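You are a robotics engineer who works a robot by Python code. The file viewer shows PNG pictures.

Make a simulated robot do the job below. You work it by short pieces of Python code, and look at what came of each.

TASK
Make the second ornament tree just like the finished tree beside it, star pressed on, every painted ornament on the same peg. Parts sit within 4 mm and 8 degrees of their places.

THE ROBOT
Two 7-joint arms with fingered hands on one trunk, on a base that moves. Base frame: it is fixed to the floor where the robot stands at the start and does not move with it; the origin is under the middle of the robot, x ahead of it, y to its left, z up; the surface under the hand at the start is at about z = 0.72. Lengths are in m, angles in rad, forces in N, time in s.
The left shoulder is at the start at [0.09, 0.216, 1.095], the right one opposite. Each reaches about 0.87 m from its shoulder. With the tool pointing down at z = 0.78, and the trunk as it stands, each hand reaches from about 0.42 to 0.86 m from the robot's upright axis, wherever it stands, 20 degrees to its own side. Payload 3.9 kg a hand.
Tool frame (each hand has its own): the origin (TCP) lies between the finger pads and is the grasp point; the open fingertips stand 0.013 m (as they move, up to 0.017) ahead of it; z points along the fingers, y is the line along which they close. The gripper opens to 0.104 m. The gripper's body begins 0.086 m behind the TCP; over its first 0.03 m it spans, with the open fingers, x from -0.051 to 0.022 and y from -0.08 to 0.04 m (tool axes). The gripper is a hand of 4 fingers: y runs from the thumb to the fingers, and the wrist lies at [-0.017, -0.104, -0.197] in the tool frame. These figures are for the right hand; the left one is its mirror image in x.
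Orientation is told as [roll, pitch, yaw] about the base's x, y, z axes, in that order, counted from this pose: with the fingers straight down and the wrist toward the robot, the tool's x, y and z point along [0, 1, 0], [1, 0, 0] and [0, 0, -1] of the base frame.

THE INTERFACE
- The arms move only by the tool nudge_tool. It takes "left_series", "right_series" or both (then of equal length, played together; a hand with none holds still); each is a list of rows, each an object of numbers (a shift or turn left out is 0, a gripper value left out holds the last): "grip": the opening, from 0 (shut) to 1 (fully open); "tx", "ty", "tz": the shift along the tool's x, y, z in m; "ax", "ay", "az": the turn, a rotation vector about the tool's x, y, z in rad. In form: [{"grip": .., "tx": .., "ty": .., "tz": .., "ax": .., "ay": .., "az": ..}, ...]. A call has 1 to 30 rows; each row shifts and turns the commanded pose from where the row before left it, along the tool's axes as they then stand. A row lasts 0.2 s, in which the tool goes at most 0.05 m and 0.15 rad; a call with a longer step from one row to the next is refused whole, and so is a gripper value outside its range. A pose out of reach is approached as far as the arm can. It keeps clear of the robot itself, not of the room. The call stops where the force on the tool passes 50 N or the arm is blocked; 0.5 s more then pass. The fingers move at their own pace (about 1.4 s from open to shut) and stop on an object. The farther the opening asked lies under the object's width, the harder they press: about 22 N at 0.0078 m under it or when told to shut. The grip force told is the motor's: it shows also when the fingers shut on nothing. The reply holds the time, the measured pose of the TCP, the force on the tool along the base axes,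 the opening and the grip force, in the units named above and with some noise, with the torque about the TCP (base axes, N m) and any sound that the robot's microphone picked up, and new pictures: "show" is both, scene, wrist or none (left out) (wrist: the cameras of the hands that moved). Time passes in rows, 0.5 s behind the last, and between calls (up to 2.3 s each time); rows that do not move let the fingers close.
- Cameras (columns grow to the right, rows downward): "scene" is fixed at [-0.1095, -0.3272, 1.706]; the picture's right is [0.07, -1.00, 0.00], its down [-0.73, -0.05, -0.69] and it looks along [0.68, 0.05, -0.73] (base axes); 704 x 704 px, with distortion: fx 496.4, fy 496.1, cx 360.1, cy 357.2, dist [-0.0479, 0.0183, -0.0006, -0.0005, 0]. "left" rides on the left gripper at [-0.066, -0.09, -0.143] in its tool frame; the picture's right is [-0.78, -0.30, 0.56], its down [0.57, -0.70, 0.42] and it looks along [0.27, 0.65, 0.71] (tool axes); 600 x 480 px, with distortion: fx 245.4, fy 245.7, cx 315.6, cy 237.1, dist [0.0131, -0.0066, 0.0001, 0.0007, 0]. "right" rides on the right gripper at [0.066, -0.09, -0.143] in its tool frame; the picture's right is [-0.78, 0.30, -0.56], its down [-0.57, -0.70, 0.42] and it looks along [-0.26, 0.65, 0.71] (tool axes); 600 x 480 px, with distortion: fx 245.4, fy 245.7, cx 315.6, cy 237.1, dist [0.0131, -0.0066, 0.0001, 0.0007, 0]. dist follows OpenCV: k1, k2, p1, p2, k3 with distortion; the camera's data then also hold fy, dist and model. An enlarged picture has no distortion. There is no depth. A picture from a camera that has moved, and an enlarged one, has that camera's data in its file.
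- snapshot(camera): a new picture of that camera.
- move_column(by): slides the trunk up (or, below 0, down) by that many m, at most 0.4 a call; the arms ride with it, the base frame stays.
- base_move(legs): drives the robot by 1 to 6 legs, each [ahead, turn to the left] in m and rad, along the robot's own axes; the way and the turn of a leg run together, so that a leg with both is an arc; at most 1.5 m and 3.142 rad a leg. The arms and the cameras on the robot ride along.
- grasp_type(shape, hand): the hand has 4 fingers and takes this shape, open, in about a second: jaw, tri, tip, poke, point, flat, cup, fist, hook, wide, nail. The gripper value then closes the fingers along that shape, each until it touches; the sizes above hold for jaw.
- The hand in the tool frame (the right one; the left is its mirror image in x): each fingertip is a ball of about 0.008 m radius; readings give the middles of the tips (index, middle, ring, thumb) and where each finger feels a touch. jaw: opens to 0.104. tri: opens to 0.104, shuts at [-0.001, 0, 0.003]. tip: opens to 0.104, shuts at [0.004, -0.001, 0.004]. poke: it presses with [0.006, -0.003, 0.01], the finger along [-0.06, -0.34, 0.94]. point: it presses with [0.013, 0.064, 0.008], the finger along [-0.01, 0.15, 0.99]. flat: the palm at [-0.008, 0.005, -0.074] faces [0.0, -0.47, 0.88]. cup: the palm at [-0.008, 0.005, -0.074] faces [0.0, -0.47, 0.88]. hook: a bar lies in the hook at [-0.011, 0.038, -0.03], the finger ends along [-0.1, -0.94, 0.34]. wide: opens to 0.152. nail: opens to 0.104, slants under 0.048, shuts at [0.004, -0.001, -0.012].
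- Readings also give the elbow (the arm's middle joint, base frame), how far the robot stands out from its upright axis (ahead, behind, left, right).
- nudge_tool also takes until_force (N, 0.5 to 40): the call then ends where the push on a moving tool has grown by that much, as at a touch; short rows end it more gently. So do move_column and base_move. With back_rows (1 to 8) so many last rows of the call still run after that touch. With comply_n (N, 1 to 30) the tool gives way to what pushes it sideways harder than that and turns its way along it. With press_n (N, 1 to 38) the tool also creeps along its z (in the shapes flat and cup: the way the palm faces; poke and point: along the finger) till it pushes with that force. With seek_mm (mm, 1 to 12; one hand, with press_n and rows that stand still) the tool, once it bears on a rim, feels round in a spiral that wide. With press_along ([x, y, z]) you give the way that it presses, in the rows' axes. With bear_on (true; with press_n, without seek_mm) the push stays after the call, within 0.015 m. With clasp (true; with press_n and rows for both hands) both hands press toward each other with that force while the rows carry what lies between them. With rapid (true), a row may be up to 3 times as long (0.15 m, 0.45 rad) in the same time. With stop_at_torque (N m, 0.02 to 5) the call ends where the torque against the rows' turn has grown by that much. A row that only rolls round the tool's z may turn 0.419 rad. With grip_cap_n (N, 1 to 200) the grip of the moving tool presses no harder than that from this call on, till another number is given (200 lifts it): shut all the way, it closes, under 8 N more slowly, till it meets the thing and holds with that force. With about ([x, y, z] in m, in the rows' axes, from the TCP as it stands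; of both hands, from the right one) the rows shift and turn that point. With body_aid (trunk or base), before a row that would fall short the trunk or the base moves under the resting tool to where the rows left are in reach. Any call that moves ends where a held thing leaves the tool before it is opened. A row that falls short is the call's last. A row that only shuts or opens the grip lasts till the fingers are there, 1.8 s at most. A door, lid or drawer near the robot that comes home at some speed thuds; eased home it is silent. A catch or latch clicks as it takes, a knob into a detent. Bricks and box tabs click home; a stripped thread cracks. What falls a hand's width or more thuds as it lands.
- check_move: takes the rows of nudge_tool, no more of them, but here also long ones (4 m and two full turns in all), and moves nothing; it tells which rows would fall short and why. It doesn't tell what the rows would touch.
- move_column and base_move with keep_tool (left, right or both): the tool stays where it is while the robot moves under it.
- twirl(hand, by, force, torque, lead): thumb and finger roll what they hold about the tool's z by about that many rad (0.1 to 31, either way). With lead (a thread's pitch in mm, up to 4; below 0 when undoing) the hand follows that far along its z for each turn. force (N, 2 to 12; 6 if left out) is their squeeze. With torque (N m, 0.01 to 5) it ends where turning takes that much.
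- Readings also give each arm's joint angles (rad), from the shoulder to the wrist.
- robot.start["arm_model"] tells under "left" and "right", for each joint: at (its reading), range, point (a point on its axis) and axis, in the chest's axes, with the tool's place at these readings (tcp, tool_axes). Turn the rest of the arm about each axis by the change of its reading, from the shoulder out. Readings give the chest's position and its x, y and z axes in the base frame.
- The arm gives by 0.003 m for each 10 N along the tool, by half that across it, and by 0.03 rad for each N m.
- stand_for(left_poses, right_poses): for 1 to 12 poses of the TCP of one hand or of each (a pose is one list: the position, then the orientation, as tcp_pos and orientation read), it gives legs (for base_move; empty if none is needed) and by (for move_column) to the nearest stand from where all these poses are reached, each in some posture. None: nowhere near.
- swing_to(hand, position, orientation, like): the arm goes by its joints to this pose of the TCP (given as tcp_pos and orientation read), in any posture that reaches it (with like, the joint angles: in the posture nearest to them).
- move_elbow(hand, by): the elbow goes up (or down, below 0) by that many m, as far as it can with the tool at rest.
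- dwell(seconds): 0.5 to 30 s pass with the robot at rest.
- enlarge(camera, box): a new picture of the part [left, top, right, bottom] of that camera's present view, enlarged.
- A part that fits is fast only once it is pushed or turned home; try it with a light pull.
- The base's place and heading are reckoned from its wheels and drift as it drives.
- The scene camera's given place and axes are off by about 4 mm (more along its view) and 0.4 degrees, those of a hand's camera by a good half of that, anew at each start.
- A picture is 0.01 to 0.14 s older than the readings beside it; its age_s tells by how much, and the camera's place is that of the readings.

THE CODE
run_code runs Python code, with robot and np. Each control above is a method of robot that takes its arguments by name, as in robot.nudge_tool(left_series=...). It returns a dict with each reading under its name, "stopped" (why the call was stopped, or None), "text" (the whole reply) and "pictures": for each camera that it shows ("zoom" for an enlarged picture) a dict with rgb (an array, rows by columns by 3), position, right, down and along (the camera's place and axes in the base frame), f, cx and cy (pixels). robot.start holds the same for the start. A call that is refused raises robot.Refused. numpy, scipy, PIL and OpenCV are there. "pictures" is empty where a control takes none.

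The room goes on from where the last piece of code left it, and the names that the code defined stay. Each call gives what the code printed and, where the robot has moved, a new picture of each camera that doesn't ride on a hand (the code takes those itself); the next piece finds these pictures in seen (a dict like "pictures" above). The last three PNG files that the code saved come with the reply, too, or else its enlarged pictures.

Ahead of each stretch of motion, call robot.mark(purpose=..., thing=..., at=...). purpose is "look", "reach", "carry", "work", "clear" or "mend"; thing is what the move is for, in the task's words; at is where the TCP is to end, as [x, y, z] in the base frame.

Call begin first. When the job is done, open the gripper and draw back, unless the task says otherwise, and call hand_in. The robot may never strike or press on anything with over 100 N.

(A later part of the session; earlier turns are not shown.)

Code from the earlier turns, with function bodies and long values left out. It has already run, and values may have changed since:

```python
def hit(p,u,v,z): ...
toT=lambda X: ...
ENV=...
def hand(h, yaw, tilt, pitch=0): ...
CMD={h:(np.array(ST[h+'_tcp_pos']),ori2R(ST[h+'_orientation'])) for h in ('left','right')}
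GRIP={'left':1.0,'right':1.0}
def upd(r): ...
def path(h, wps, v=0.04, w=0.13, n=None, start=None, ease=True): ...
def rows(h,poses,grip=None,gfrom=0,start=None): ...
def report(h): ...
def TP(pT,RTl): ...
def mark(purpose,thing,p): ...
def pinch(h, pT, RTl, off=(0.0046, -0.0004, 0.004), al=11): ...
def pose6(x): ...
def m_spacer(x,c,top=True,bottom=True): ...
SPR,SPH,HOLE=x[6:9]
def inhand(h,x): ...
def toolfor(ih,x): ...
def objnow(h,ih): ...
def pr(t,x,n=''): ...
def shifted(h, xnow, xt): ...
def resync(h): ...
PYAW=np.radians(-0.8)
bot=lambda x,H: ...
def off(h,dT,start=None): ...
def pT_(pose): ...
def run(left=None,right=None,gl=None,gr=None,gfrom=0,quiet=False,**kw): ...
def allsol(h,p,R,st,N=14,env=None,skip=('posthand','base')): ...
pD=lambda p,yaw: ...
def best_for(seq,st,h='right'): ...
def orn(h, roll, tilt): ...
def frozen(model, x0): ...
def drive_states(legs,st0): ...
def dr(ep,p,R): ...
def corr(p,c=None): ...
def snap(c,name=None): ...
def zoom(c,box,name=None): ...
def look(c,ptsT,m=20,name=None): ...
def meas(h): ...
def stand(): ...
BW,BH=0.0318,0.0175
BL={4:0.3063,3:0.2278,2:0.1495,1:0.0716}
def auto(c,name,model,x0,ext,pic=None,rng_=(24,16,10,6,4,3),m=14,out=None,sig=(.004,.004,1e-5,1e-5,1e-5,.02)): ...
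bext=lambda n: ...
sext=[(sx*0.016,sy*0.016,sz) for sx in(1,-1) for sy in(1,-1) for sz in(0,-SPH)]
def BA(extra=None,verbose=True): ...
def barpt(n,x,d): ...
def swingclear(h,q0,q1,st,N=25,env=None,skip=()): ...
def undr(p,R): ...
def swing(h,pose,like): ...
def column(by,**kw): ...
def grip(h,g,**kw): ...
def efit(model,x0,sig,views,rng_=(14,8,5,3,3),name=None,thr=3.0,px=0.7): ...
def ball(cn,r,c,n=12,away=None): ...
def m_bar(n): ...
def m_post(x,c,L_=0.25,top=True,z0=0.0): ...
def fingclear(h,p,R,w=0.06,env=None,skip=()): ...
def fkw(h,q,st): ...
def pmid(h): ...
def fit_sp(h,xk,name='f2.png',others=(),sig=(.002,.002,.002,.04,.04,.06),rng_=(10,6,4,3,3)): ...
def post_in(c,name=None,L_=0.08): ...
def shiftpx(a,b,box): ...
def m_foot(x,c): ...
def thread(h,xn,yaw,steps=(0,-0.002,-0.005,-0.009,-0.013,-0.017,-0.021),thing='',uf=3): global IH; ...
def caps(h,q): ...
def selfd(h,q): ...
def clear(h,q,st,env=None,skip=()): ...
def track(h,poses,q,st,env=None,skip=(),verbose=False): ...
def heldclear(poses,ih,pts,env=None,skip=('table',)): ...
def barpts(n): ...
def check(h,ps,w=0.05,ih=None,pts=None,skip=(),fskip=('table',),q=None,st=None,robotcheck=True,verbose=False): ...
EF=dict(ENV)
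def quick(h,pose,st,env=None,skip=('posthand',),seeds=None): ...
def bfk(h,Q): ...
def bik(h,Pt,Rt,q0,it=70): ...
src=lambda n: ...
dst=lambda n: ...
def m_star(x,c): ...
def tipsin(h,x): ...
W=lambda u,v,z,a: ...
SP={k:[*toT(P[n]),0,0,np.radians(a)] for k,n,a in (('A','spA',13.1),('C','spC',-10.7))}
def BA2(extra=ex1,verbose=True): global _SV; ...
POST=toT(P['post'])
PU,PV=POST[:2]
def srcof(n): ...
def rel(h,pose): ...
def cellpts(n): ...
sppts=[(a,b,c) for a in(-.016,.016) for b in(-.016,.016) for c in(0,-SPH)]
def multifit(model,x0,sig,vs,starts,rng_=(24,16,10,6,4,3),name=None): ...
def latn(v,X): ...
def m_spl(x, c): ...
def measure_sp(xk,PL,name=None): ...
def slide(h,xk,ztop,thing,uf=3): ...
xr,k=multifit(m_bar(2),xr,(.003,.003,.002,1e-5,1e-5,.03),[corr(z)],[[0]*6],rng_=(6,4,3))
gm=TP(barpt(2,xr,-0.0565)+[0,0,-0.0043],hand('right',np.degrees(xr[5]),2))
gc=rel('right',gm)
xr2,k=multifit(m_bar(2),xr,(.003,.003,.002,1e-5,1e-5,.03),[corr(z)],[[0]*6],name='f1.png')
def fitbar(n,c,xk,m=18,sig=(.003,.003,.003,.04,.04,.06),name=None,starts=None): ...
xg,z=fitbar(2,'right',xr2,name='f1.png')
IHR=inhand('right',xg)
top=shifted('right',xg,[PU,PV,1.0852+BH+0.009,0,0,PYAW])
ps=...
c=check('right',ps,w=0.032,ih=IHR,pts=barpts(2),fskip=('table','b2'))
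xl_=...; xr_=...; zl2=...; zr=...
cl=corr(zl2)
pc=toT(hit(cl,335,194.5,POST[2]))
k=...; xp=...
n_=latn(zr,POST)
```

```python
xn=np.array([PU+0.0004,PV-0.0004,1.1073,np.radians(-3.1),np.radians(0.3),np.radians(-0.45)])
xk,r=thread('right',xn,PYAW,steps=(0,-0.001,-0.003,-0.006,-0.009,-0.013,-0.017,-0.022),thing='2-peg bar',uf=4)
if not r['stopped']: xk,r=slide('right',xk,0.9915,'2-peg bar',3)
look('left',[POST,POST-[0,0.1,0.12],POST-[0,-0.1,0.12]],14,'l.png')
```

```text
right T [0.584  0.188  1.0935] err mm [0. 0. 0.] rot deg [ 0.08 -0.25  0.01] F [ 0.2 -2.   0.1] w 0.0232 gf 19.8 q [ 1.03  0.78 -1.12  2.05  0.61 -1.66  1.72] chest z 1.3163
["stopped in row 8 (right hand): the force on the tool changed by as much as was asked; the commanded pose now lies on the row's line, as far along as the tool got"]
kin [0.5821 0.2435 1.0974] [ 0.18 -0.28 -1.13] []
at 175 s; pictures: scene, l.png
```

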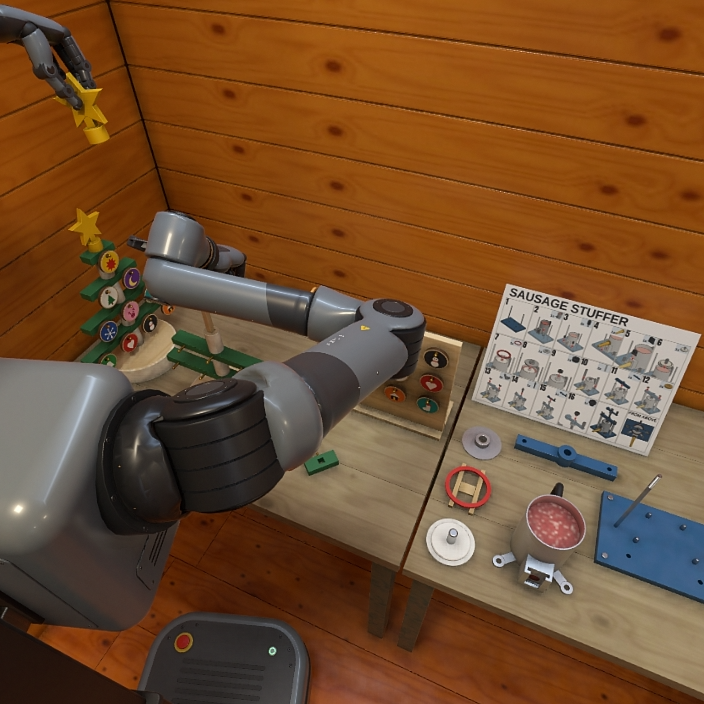

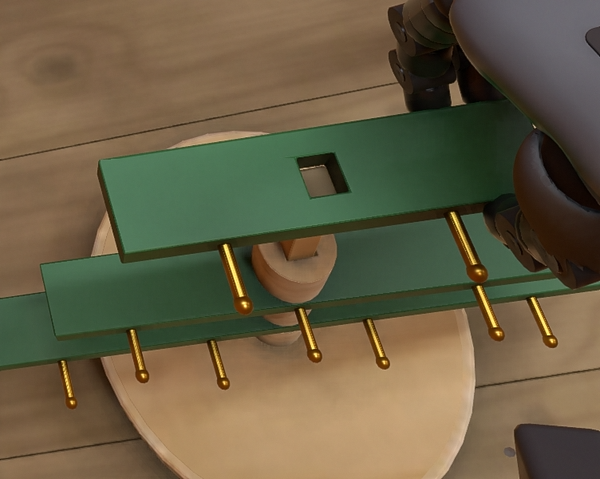

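```python
xr_,zr=fitbar(2,'right',xk,name='f1.png',starts=[[0,0,a*0.057,a,0,b] for a in(0,0.04,0.08) for b in(0,0.02)]); print(tipsin('right',xr_))
zl2=look('left',[POST,xk[:3]],12,'l.png'); zr2=look('right',[POST,xk[:3]],22,'r.png')
```

```text
fit right [0.5819 0.2437 1.1031] [ 5.23 -0.51 -0.79] [] (104, 115)
[[ 0.022  -0.0484 -0.0088]
 [ 0.0211 -0.0675 -0.0075]
 [-0.0014 -0.0873  0.0591]
 [-0.0205 -0.0566 -0.0079]]
at 175 s; pictures: f1.png, l.png, r.png
```

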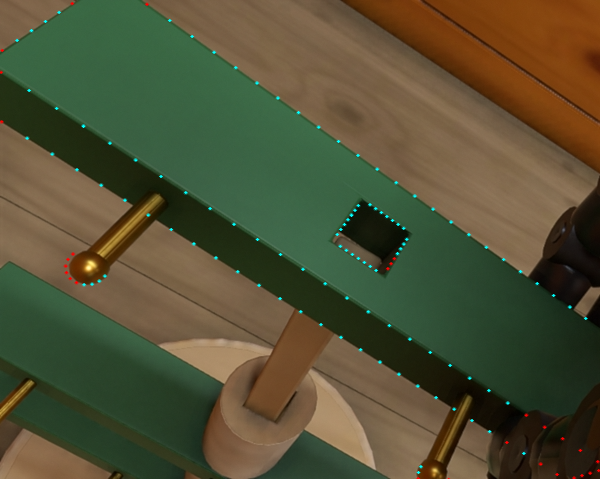

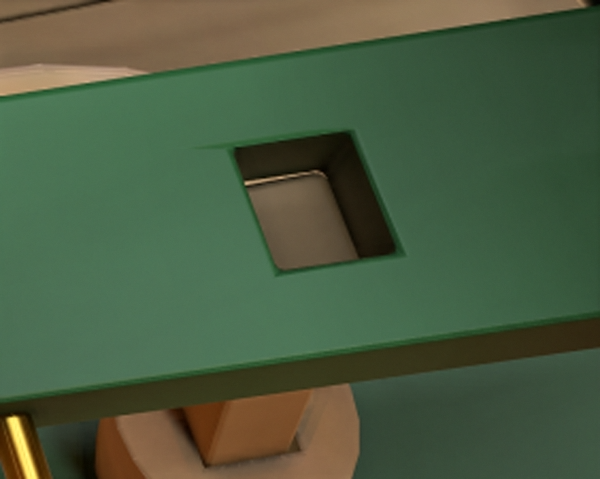

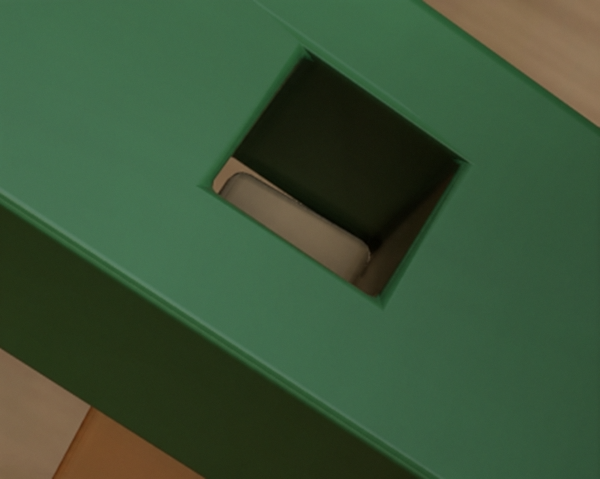

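```python
xn=np.array([PU-0.0001,PV-0.0007,1.1031,np.radians(5.0),np.radians(-0.3),np.radians(-0.8)])
xk,r=thread('right',xn,PYAW,steps=(0.0005,0.0,-0.002,-0.005,-0.008,-0.012,-0.016,-0.020),thing='2-peg bar',uf=4)
if not r['stopped']:
    xr_,zr=fitbar(2,'right',xk,name='f1.png',starts=[[0,0,a*0.057,a,0,0] for a in(-0.04,0,0.04,0.08)])
    if abs(xr_[3])<0.06 and xr_[2]<1.09:
        IH=inhand('right',xr_); xk,r=slide('right',xr_,0.9915,'2-peg bar',3)
look('left',[POST,POST-[0,0.1,0.12],POST-[0,-0.1,0.12]],14,'l.png')
```

```text
right T [0.5837 0.1878 1.0773] err mm [-0.3 -0.2 -1.1] rot deg [ 0.2  -0.01  0.01] F [-0.5 -2.   0.7] w 0.0227 gf 20.1 q [ 1.05  0.73 -1.16  2.    0.61 -1.7   1.69] chest z 1.3163
kin [0.5824 0.244  1.0822] [ 0.12  0.24 -0.79] [] 
fit right [0.5822 0.2441 1.0812] [ 0.26  0.52 -0.81] [] (91, 110)
right T [0.5845 0.189  0.9958] err mm [ 0.5  1.  -0.9] rot deg [ 0.06 -0.2  -0.03] F [ 0.1 -4.   0.2] w 0.0226 gf 19.3 q [ 0.97  0.69 -1.28  1.89  0.47 -1.57  1.74] chest z 1.3158
kin [0.583  0.2453 0.9995] [ 0.12  0.33 -0.85] [] 
right T [0.5849 0.1866 0.9882] err mm [0. 0. 0.] rot deg [ 0.18 -0.09  0.01] F [ 0.4 -2.2  1.4] w 0.0232 gf 20.2 q [ 0.96  0.69 -1.29  1.88  0.46 -1.56  1.74] chest z 1.3146
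["stopped in row 4 (right hand): the force on the tool changed by as much as was asked; the commanded pose now lies on the row's line, as far along as the tool got"]
kin [0.5834 0.2429 0.992 ] [ 0.24  0.44 -0.81] []
at 180 s; pictures: scene, f1.png, l.png
```

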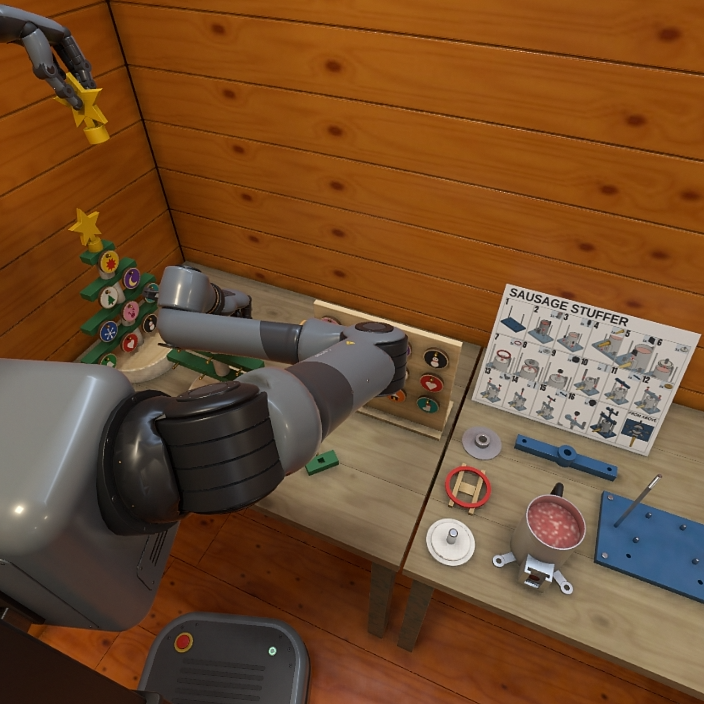

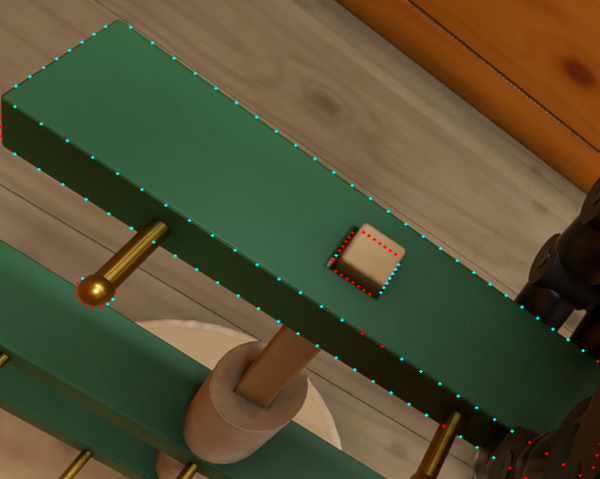

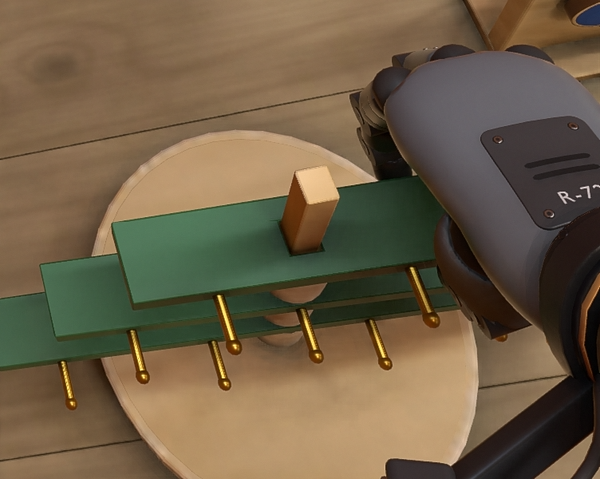

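```python
mark('clear','2-peg bar',CMD['right'][0]+[0,0,0.04])
grip('right',0.5)
ENV['bar2']=EF['bar2']; ENV.pop('spA',None)
st=stand()
for dz in (0,-0.08,-0.15):
  st2=tuple(np.array(st)+[0,0,0,dz]); print('dz',dz)
  for yaw in (20,35,50,65,80):
    print(yaw,[quick('right',pinch('right',[SP['A'][0],SP['A'][1],0.758],hand('right',yaw,t)),st2) for t in (20,32,45)])
print('top')
for yaw in (6,21,36,51,-39,-24):
    print(yaw,[quick('right',pinch('right',[PU,PV,1.128],hand('right',yaw,t)),st) for t in (20,32,45)])
```

```text
right T [0.5849 0.1895 0.9878] err mm [-0.1  2.9 -0.4] rot deg [ 0.26 -0.1   0.11] F [-0.6 -0.  -0.4] w 0.0522 gf 0.0 q [ 0.96  0.68 -1.29  1.88  0.46 -1.56  1.75] chest z 1.3146
 tips [[0.0098, 0.034, 0.0044], [-0.0107, 0.0327, 0.0036], [-0.0303, -0.0066, -0.054], [0.0005, -0.0352, 0.003]] touch [[0.0091, 0.0137, 0.004], [-0.0107, 0.0129, 0.0042], None, [-0.0003, -0.0179, 0.0031]] None
dz 0
20 ['     --      ', '     --      ', '     --      ']
35 ['     --      ', '     --      ', '     --      ']
50 ['     --      ', '     --      ', '     --      ']
65 ['     --      ', '     --      ', '     --      ']
80 ['     --      ', '     --      ', '     --      ']
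dz -0.08
20 ['     --      ', '     --      ', ' 31/ 31b m0.5']
35 ['     --      ', ' 35/ 35b m0.6', ' 28/ 28b m0.6']
50 ['     --      ', ' 23/ 23b m0.6', ' 15/ 15b m0.6']
65 ['     --      ', '     --      ', '     --      ']
80 ['     --      ', '     --      ', '     --      ']
dz -0.15
20 ['     --      ', ' 49/ 49b m0.6', ' 31/ 31b m0.6']
35 [' 44/ 44b m0.6', ' 35/ 35b m0.7', ' 28/ 28b m0.7']
50 [' 36/ 36b m0.6', ' 23/ 23b m0.7', ' 15/ 15b m0.7']
65 [' 31/ 31b m0.6', ' 16/ 16b m0.7', '-12/-12b m0.7']
80 [' 27/ 27b m0.6', '-14/-14b m0.6', '     --      ']
top
6 ['181/181b m0.5', '169/169b m0.5', '153/153b m0.4']
21 ['181/181b m0.5', '170/170b m0.5', '154/154b m0.5']
36 ['182/182b m0.6', '171/171b m0.6', '156/156b m0.6']
51 ['183/183b m0.6', '173/173b m0.7', '159/159b m0.7']
-39 ['181/181b m0.1', '169/169b m0.1', '153/153b m0.1']
-24 ['181/181b m0.3', '169/169b m0.3', '153/153b m0.4']
at 182 s; pictures: scene
```

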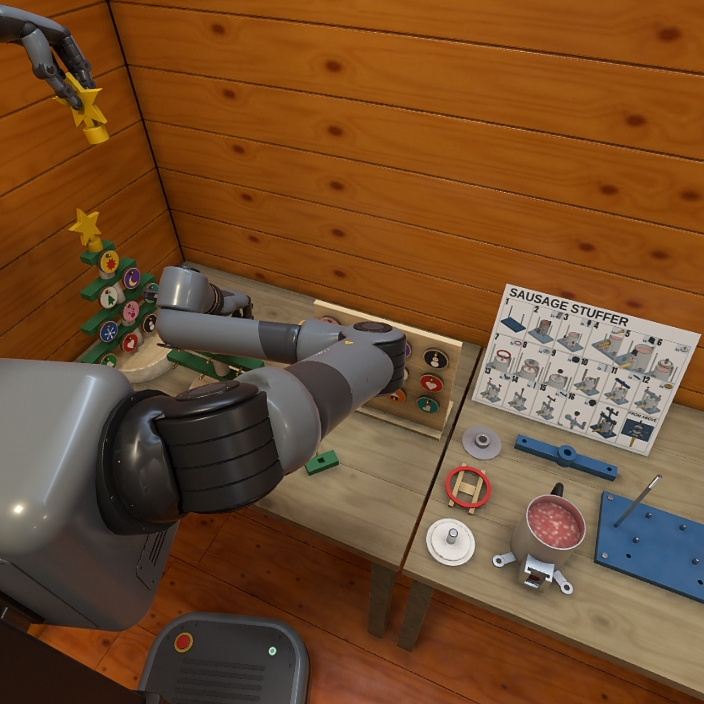

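```python
yaw=35; tl=30; dz=-0.11
g=pinch('right',[SP['A'][0],SP['A'][1],0.758],hand('right',yaw,tl)); zt=pT_(g)[1][:,2]
pre=off('right',-0.06*zt,g); preH=off('right',[0,0,-dz],pre); print(pT_(preH)[0])
w=[off('right',[0,-0.004,0.035]),TP([0.53,0.185,1.04],hand('right',5,6)),TP([0.445,0.27,1.0],hand('right',22,20)),preH]
ps=path('right',w); c=check('right',ps,w=0.055,fskip=('table','bar2'),verbose=3)
st2=tuple(np.array(st)+[0,0,0,dz])
print(clear('right',c[2],st2),fingclear('right',*pre,w=0.104,skip=('table',)))
c2=check('right',path('right',[g],start=pre,v=0.014),q=c[2],st=st2,robotcheck=False)
print(robot.check_move(right_series=rows('right',ps+[off('right',[0,0,-dz],g)]))['text'][:300])
ih=(g[1].T@(pose6(SP['A'])[0]-g[0]),g[1].T@pose6(SP['A'])[1])
top=toolfor(ih,[PU,PV,1.0852+SPH+0.008,0,0,PYAW]); seat=toolfor(ih,[PU,PV,1.047,0,0,PYAW])
ps2=path('right',[off('right',[0,-0.005,0.05],g),TP([0.45,0.36,0.97],hand('right',30,tl)),TP([0.51,0.28,1.125],pT_(top)[1]),off('right',[-0.006,0,0.008],top),top],start=g)
c3=check('right',ps2,w=0.032,ih=ih,pts=sppts,q=c2[2],st=st2,robotcheck=False,verbose=3)
c4=check('right',path('right',[seat],start=top,v=0.02),w=0.032,q=c3[2],st=st2,robotcheck=False)
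```

```text
[0.4497 0.3931 0.9211]
    0 [0.585 0.184 1.008]  [ 0.97  0.71 -1.26  1.93  0.48 -1.59  1.73] (0.031, 'palm', 'post')
    3 [0.493 0.201 1.034]  [ 0.87  0.8  -1.25  2.24  0.39 -1.52  1.78] (0.061, 'palm', 'post')
    6 [0.445 0.291 0.988]  [ 0.83  0.62 -1.35  2.05  0.26 -1.2   1.78] (0.066, 'palm', 'bar2')
    9 [0.449 0.382 0.929]  [ 0.85  0.35 -1.38  1.62  0.31 -0.92  1.77] (0.025, 'palm', 'bar2')
right 11 rows arm (0.025, 'palm', 'bar2', 9) margin 0.27 ik True end [ 0.85  0.31 -1.38  1.56  0.32 -0.89  1.77] | fingers (0.028, 'idx0', 'post', 2) | held (9,) | every row is in reach
(0.022, 'palm', 'bar3') (0.017, 'ring', 'bar4')
right 6 rows arm (0.026, 'palm', 'bar3', 0) margin 0.59 ik True end [ 0.91  0.2  -1.55  1.34  0.26 -0.75  1.94] | fingers (0.024, 'ring', 'bar4', 0) | held (9,) | every (unchecked)
every row is in reach
right fingertips at the last pose, as now bent (base frame): [[0.581, 0.263, 0.866], [0.581, 0.244, 0.856], [0.55, 0.196, 0.901], [0.514, 0.247, 0.869]]
    0 [0.433 0.416 0.778]  [ 0.93  0.23 -1.53  1.41  0.29 -0.79  1.93] (0.037, 'palm', 'bar4')
    3 [0.437 0.393 0.885]  [ 1.05  0.42 -1.44  1.77  0.4  -0.95  1.88] (0.041, 'palm', 'bar2')
    6 [0.453 0.353 0.987]  [ 1.14  0.64 -1.31  2.05  0.57 -1.06  1.83] (0.05, 'palm', 'bar2')
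    9 [0.481 0.311 1.086]  [ 1.26  0.78 -1.12  2.18  0.84 -1.28  1.89] (0.06, 'palm', 'post')
    12 [0.551 0.249 1.136]  [ 1.26  0.97 -0.96  2.16  1.06 -1.31  1.79] (0.091, 'palm', 'post')
right 15 rows arm (0.031, 'palm', 'bar2', 4) margin 0.33 ik True end [ 1.24  0.99 -0.95  2.08  1.08 -1.26  1.7 ] | fingers (0.021, 'ring', 'post', 11) | held (0.014, 'post', 14) | every (unchecked)
right 7 rows arm (0.02, 'palm', 'post', 6) margin 0.41 ik True end [ 1.07  0.96 -1.08  2.08  0.83 -1.12  1.75] | fingers (0.004, 'th', 'post', 2) | held (9,) | every (unchecked)
at 182 s; pictures: scene
```

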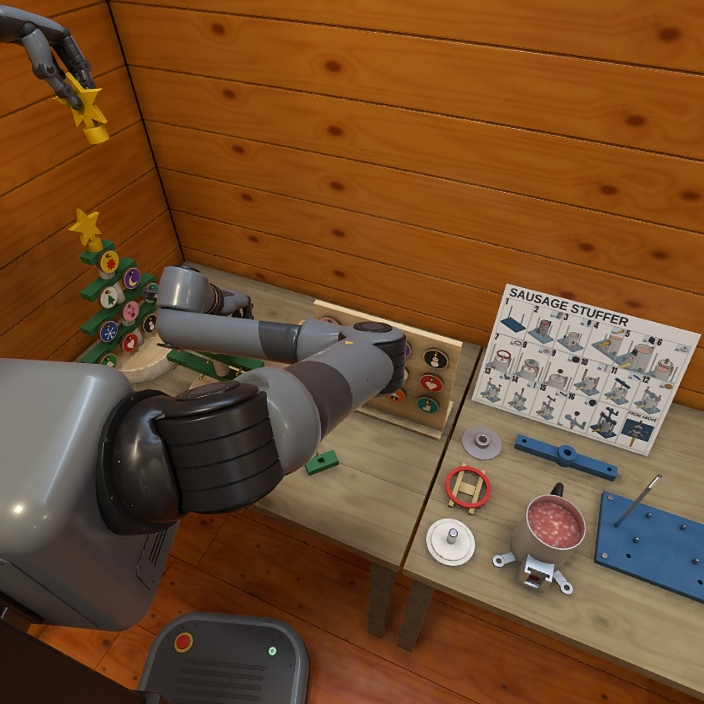

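```python
tl=27
g=pinch('right',[SP['A'][0],SP['A'][1],0.758],hand('right',yaw,tl)); zt=pT_(g)[1][:,2]
pre=off('right',-0.055*zt+[-0.01,0,0],g); preH=off('right',[0,0,-dz],pre); print(pT_(preH)[0])
w=[off('right',[0,-0.004,0.035]),TP([0.53,0.185,1.04],hand('right',5,6)),TP([0.44,0.27,1.0],hand('right',22,18)),preH]
ps=path('right',w); c=check('right',ps,w=0.055,fskip=('table','bar2'))
print([fingclear('right',*p,w=0.052,env={'bar2':ENV['bar2']})[0] for p in ps[:5]])
print([clear('right',c[2],tuple(np.array(st)+[0,0,0,d]))[0] for d in np.linspace(0,dz,6)],[fingclear('right',*off('right',[0,0,d],preH),w=0.104,skip=('table',))[0] for d in np.linspace(0,dz,6)])
if c[0]>0.015 and c[1]:
    mark('reach','spacer',g[0])
    run(right=ps)
    upd(robot.grasp_type(shape='tip',hand='right')); GRIP['right']=1.0; report('right')
    xr,z=auto('right',None,m_spacer,SP['A'],sext,out='f1.png',rng_=(24,16,10,6,4,3),sig=(.004,.004,1e-5,1e-5,1e-5,.05)); pr('spA',xr)
    snap('right','r.png')
```

```text
[0.4368 0.3973 0.9185]
right 12 rows arm (0.031, 'palm', 'post', 0) margin 0.27 ik True end [ 0.87  0.28 -1.41  1.56  0.3  -0.95  1.78] | fingers (0.029, 'idx0', 'post', 2) | held (9,) | every row is in reach
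[-0.001, 0.026, 0.035, 0.027, 0.025]
[0.044, 0.044, 0.04, 0.035, 0.034, 0.036] [0.033, 0.032, 0.025, 0.023, 0.026, 0.03]
right T [0.4375 0.3993 0.918 ] err mm [ 0.7  1.9 -0.5] rot deg [-0.08  0.02  0.1 ] F [0.5 0.5 0.7] w 0.0522 gf 0.0 q [ 0.87  0.26 -1.4   1.54  0.31 -0.95  1.76] chest z 1.3146
right T [0.4377 0.3992 0.9179] err mm [ 0.9  1.9 -0.6] rot deg [-0.03 -0.03  0.01] F [-0.2  0.5  0.1] w 0.0997 gf 0.1 q [ 0.87  0.26 -1.4   1.54  0.3  -0.95  1.77] chest z 1.3146
right None shift mm [ 1.4 -1.5  0. ] yaw 13.2 (120, 129)
spA [0.431  0.4214 0.7777] [ 0.   -0.   13.19] []
at 185 s; pictures: scene, f1.png, r.png
```

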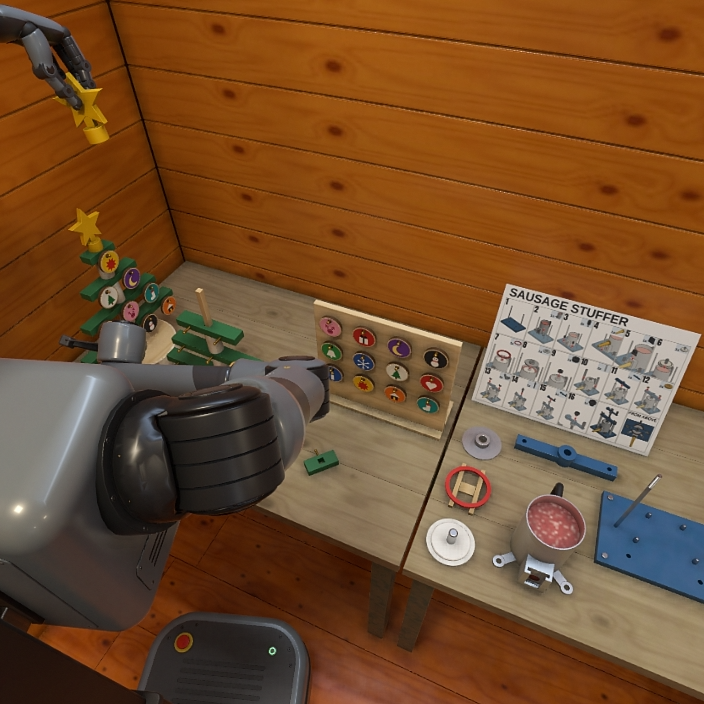

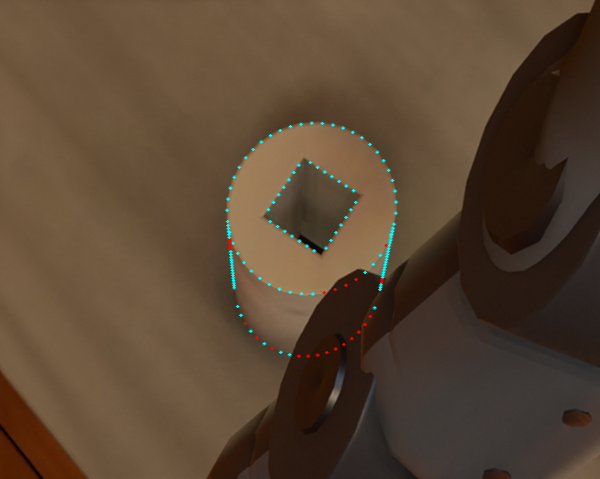

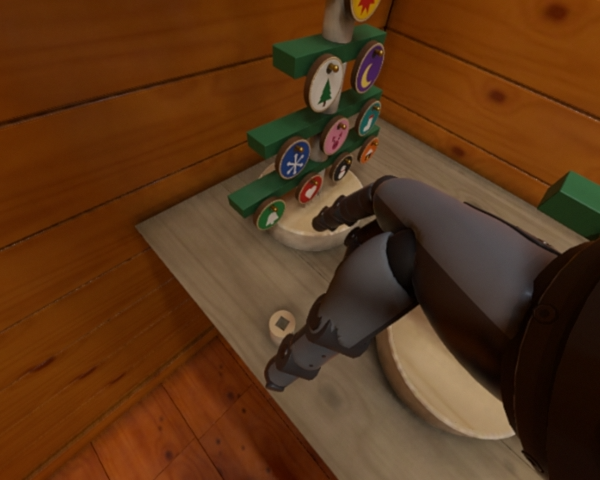

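```python
MV={'r1':zoom('right',[270,20,400,130],'m1.png'),'r2':zoom('right',[240,95,390,240],'m2.png'),'l1':zoom('left',[245,325,345,455],'m3.png')}
mark('reach','spacer',g[0])
column(dz); report('right')
xr,z=auto('right',None,m_spacer,xr,sext,rng_=(24,16,10,6,4,3),sig=(.004,.004,1e-5,1e-5,1e-5,.05)); pr('spA',xr)
```

```text
right T [0.4364 0.3997 0.8079] err mm [-0.4  2.3 -0.6] rot deg [-0.06 -0.05 -0.09] F [-0.  -0.5 -1. ] w 0.0996 gf 0.0 q [ 0.88  0.27 -1.41  1.54  0.31 -0.95  1.77] chest z 1.204
right None shift mm [-1.4  0.1 -0. ] yaw 12.8 (129, 142)
spA [0.4296 0.4215 0.7777] [ 0.   -0.   12.78] []
at 187 s; pictures: scene, m1.png, m2.png, m3.png
```

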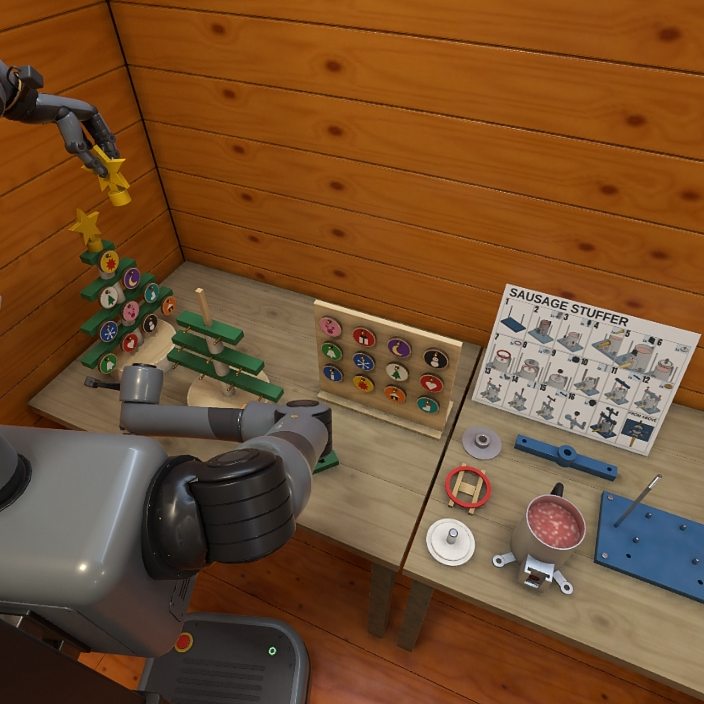

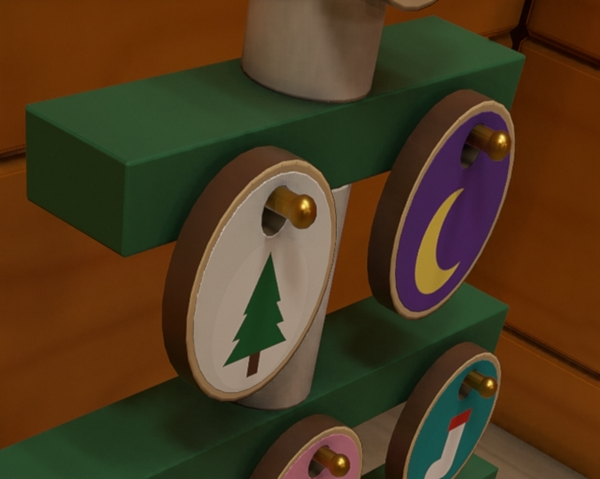

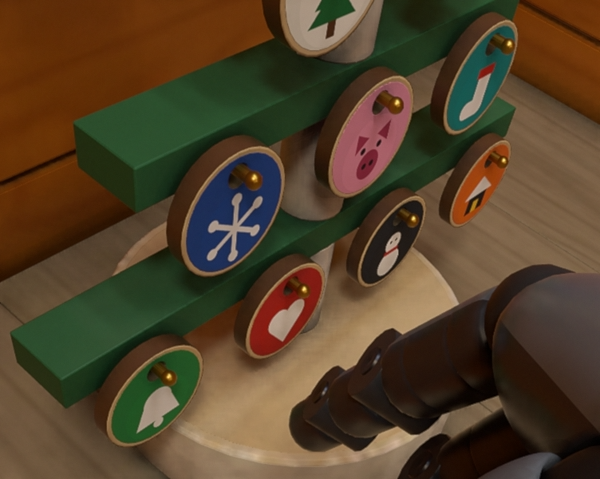

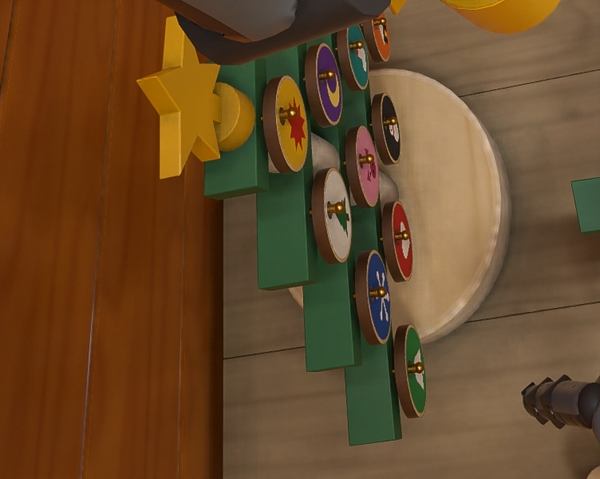

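```python
gm=pinch('right',[xr[0],xr[1],0.758],hand('right',yaw,tl)); gc=rel('right',gm); zt=pT_(gc)[1][:,2]
ps=path('right',[off('right',-0.028*zt+[-0.002,0,0],gc),gc],v=0.014); ps+=[ps[-1]]
c=check('right',ps,w=0.055)
r=run(right=ps,gr=0.52)
xr2,z=auto('right',None,m_spacer,xr,sext,out='f1.png',rng_=(16,10,6,4,3),sig=(.004,.004,1e-5,1e-5,1e-5,.05)); tp=tipsin('right',xr2); print(tp)
d=(tp[0]-tp[3])[:2]; d/=np.linalg.norm(d); m_=(tp[0]+tp[3])[:2]/2; print('along',m_@d,'across',m_@[-d[1],d[0]])
if abs(m_@[-d[1],d[0]])<0.0025 and abs(m_@d)<0.004:
    grip('right',0.0,grip_cap_n=12)
    zr=corr(look('right',[xr2[:3],xr2[:3]-[0,0,SPH]],32))
    xg,k=multifit(m_spacer,xr2,(.004,.004,.001,.05,.05,.1),[zr],[[0,0,0,0,0,0],[-0.002,-0.002,0,0,0,0.06],[-0.002,-0.002,0,0.03,-0.03,0.0]],name='f1.png'); pr('fit',xg,k); print(tipsin('right',xg))
```

```text
right 7 rows arm (0.033, 'palm', 'bar4', 2) margin 0.6 ik True end [ 0.94  0.19 -1.56  1.36  0.29 -0.8   1.93] | fingers (0.035, 'ring', 'bar4', 1) | held (9,) | every row is in reach
right T [0.4347 0.4149 0.7606] err mm [1.8 0.9 0.5] rot deg [-0.18 -0.04 -0.09] F [ 0.5  0.3 -0.1] w 0.0545 gf 0.0 q [ 0.83  0.16 -1.44  1.34  0.25 -0.84  1.78] chest z 1.204
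right None shift mm [ 2.  -1.2  0. ] yaw 12.9 (110, 120)
[[ 0.0319  0.0123 -0.0199]
 [ 0.0075 -0.0363  0.0189]
 [ 0.0093 -0.0567  0.0181]
 [-0.0333 -0.0116 -0.017 ]]
along -0.00056672858067779 across 0.0005932489044738753
right T [0.4349 0.415  0.7604] err mm [2.  1.  0.3] rot deg [-0.19 -0.05 -0.1 ] F [-0.8 -0.1 -0.1] w 0.0255 gf 12.2 q [ 0.83  0.16 -1.44  1.34  0.25 -0.84  1.78] chest z 1.204
 tips [[0.0082, 0.0165, 0.0042], [-0.011, -0.0026, -0.0518], [-0.0307, -0.0075, -0.0606], [-0.0015, -0.0237, 0.0031]] touch [[0.0077, 0.0118, 0.0042], None, None, [-0.001, -0.0191, 0.0023]] None
fit [0.4292 0.4172 0.7785] [ 1.34 -1.11 18.58] [] (94, 107)
[[ 0.0195  0.0068 -0.0203]
 [ 0.0101 -0.0361  0.0238]
 [ 0.0077 -0.0581  0.0237]
 [-0.0195 -0.0069 -0.0189]]
at 191 s; pictures: scene, f1.png
```

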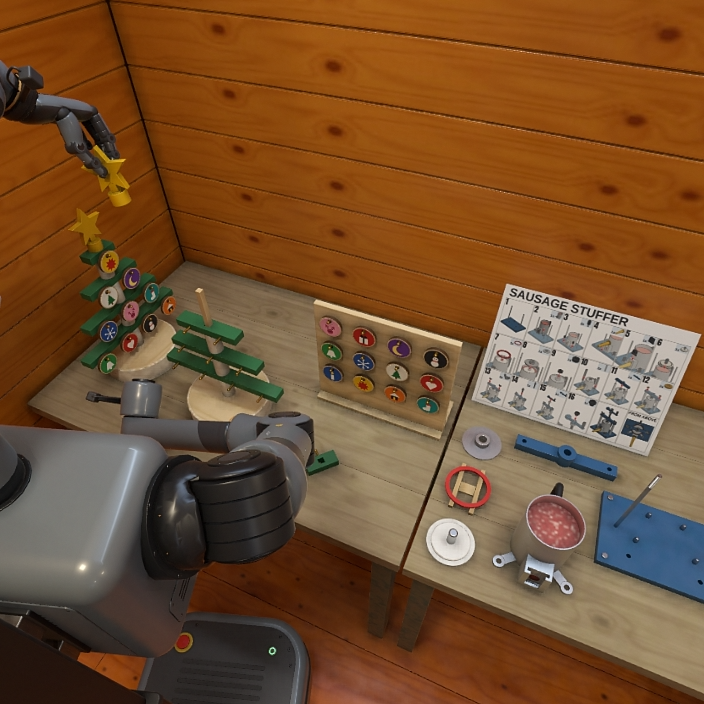

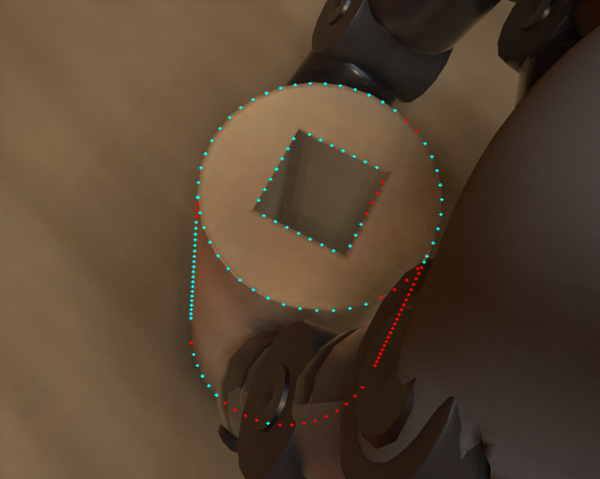

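```python
PLx=post_in('left','p1.png',0.07); PSx=post_in('scene','p2.png',0.07); PL=PLx[:2].copy(); PS=PSx[:2].copy()
IHR=inhand('right',xg)
top=shifted('right',xg,[PU,PV,1.0852+SPH+0.006,0,0,PYAW])
ps=path('right',[off('right',[0,-0.005,0.05]),TP([0.445,0.36,0.97],hand('right',30,tl)),TP([0.505,0.28,1.125],pT_(top)[1]),off('right',[-0.008,0,0.010],top),top])
c=check('right',ps,w=0.032,ih=IHR,pts=sppts)
if c[0]>0.008 and c[1]:
    mark('carry','spacer',top[0]); r=run(right=ps+[ps[-1]])
    xk=objnow('right',IHR); pr('kin',xk)
    zr=corr(look('right',[xk[:3],xk[:3]-[0,0,SPH+0.03]],32))
    xr_,k=multifit(m_spacer,xk,(.003,.003,.003,.05,.05,.1),[zr],[[0]*6],name='f3.png'); pr('fit r',xr_,k)
    xn,b=measure_sp(xr_,PL)
```

```text
post in left [0.5836 0.2433 1.0852] [ 0.  -0.  -0.2] [] (49, 50)
post in scene [0.5822 0.2442 1.0852] [-0.   -0.   -0.83] [] (38, 52)
right 15 rows arm (0.035, 'palm', 'bar2', 4) margin 0.33 ik True end [ 1.09  0.76 -0.75  2.03  0.91 -1.57  1.66] | fingers (0.025, 'ring', 'post', 11) | held (0.011, 'post', 14) | every row is in reach
right T [0.5866 0.2396 1.1269] err mm [ 1.   1.5 -0.8] rot deg [0.1  0.05 0.05] F [ 1.2 -0.5  0.3] w 0.0235 gf 12.2 q [ 1.1   0.76 -0.76  2.02  0.92 -1.56  1.66] chest z 1.2023
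kin [0.5825 0.2437 1.1451] [ 0.29  0.1  -0.65] [] 
fit r [0.5834 0.2448 1.1447] [ 0.32  1.7  -1.97] [] (95, 107)
fit l [0.5834 0.2456 1.1455] [-0.03  1.72 -1.96] [] (111, 123)
scene [0.5819 0.2465 1.1452] [ 0.51  1.08 -1.96] [] (25, 27)
bottom off [-0.0018  0.0023] top off [-0.0002  0.0023] tilt [-0.0786  1.6529] left only [-0.0018  0.0023]
at 195 s; pictures: scene, f3.png, f2.png, f1.png
```

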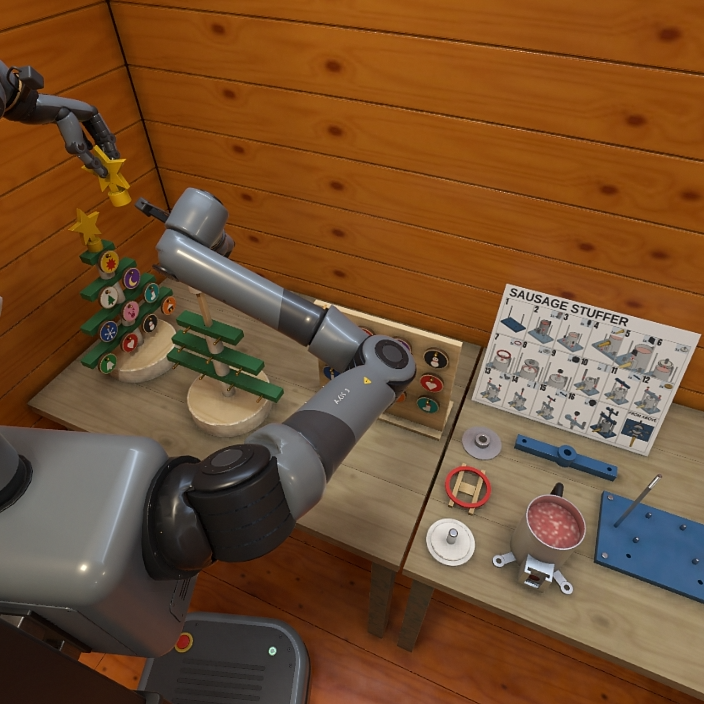

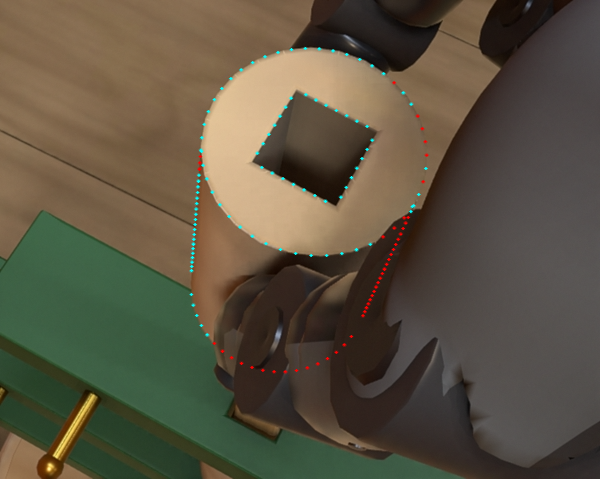

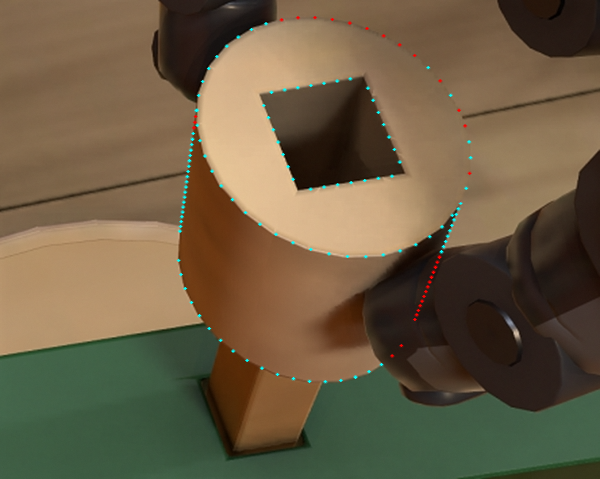

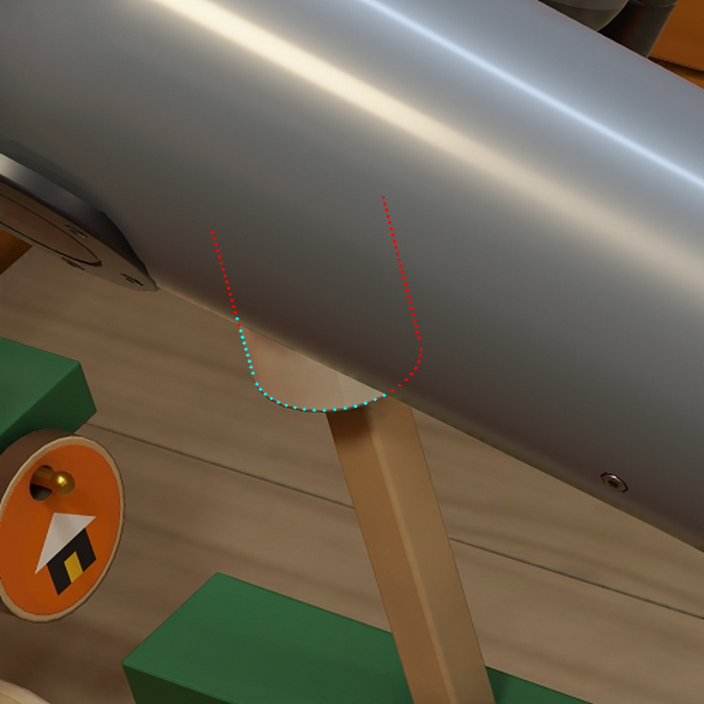

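```python
xn[2]=1.145
xk,r=thread('right',xn,PYAW,steps=(0,-0.001,-0.003,-0.006,-0.009,-0.013,-0.017,-0.022),thing='spacer',uf=3)
if not r['stopped']: xk,r=slide('right',xk,1.047,'spacer',2.5)
look('left',[POST+[0,0,0.06],POST-[0,0.08,0.12],POST-[0,-0.08,0.12]],14,'l.png')
```

```text
right T [0.5887 0.2374 1.1032] err mm [ 2.2  1.6 -2.7] rot deg [ 0.15  0.16 -0.24] F [-0.5  0.3  0.3] w 0.0235 gf 11.8 q [ 1.05  0.77 -0.78  2.05  0.86 -1.51  1.64] chest z 1.2023
kin [0.584  0.2443 1.1212] [ 0.05  0.11 -1.1 ] [] 
right T [0.5857 0.2384 1.0397] err mm [-0.8  2.6  0. ] rot deg [ 0.08  0.23 -0.16] F [ 0.7 -0.2  1. ] w 0.0234 gf 11.7 q [ 0.94  0.77 -0.88  2.05  0.72 -1.4   1.67] chest z 1.2046
kin [0.581  0.2453 1.0577] [-0.02  0.18 -1.01] [] 
right T [0.5878 0.2386 1.0329] err mm [0. 0. 0.] rot deg [ 0.21  0.06 -0.22] F [-0.3  1.4  0.9] w 0.024 gf 12.5 q [ 0.92  0.77 -0.88  2.05  0.7  -1.39  1.66] chest z 1.2046
["stopped in row 4 (right hand): the force on the tool changed by as much as was asked; the commanded pose now lies on the row's line, as far along as the tool got"]
kin [0.5831 0.2454 1.0508] [ 0.1   0.   -1.07] []
at 199 s; pictures: scene, l.png
```

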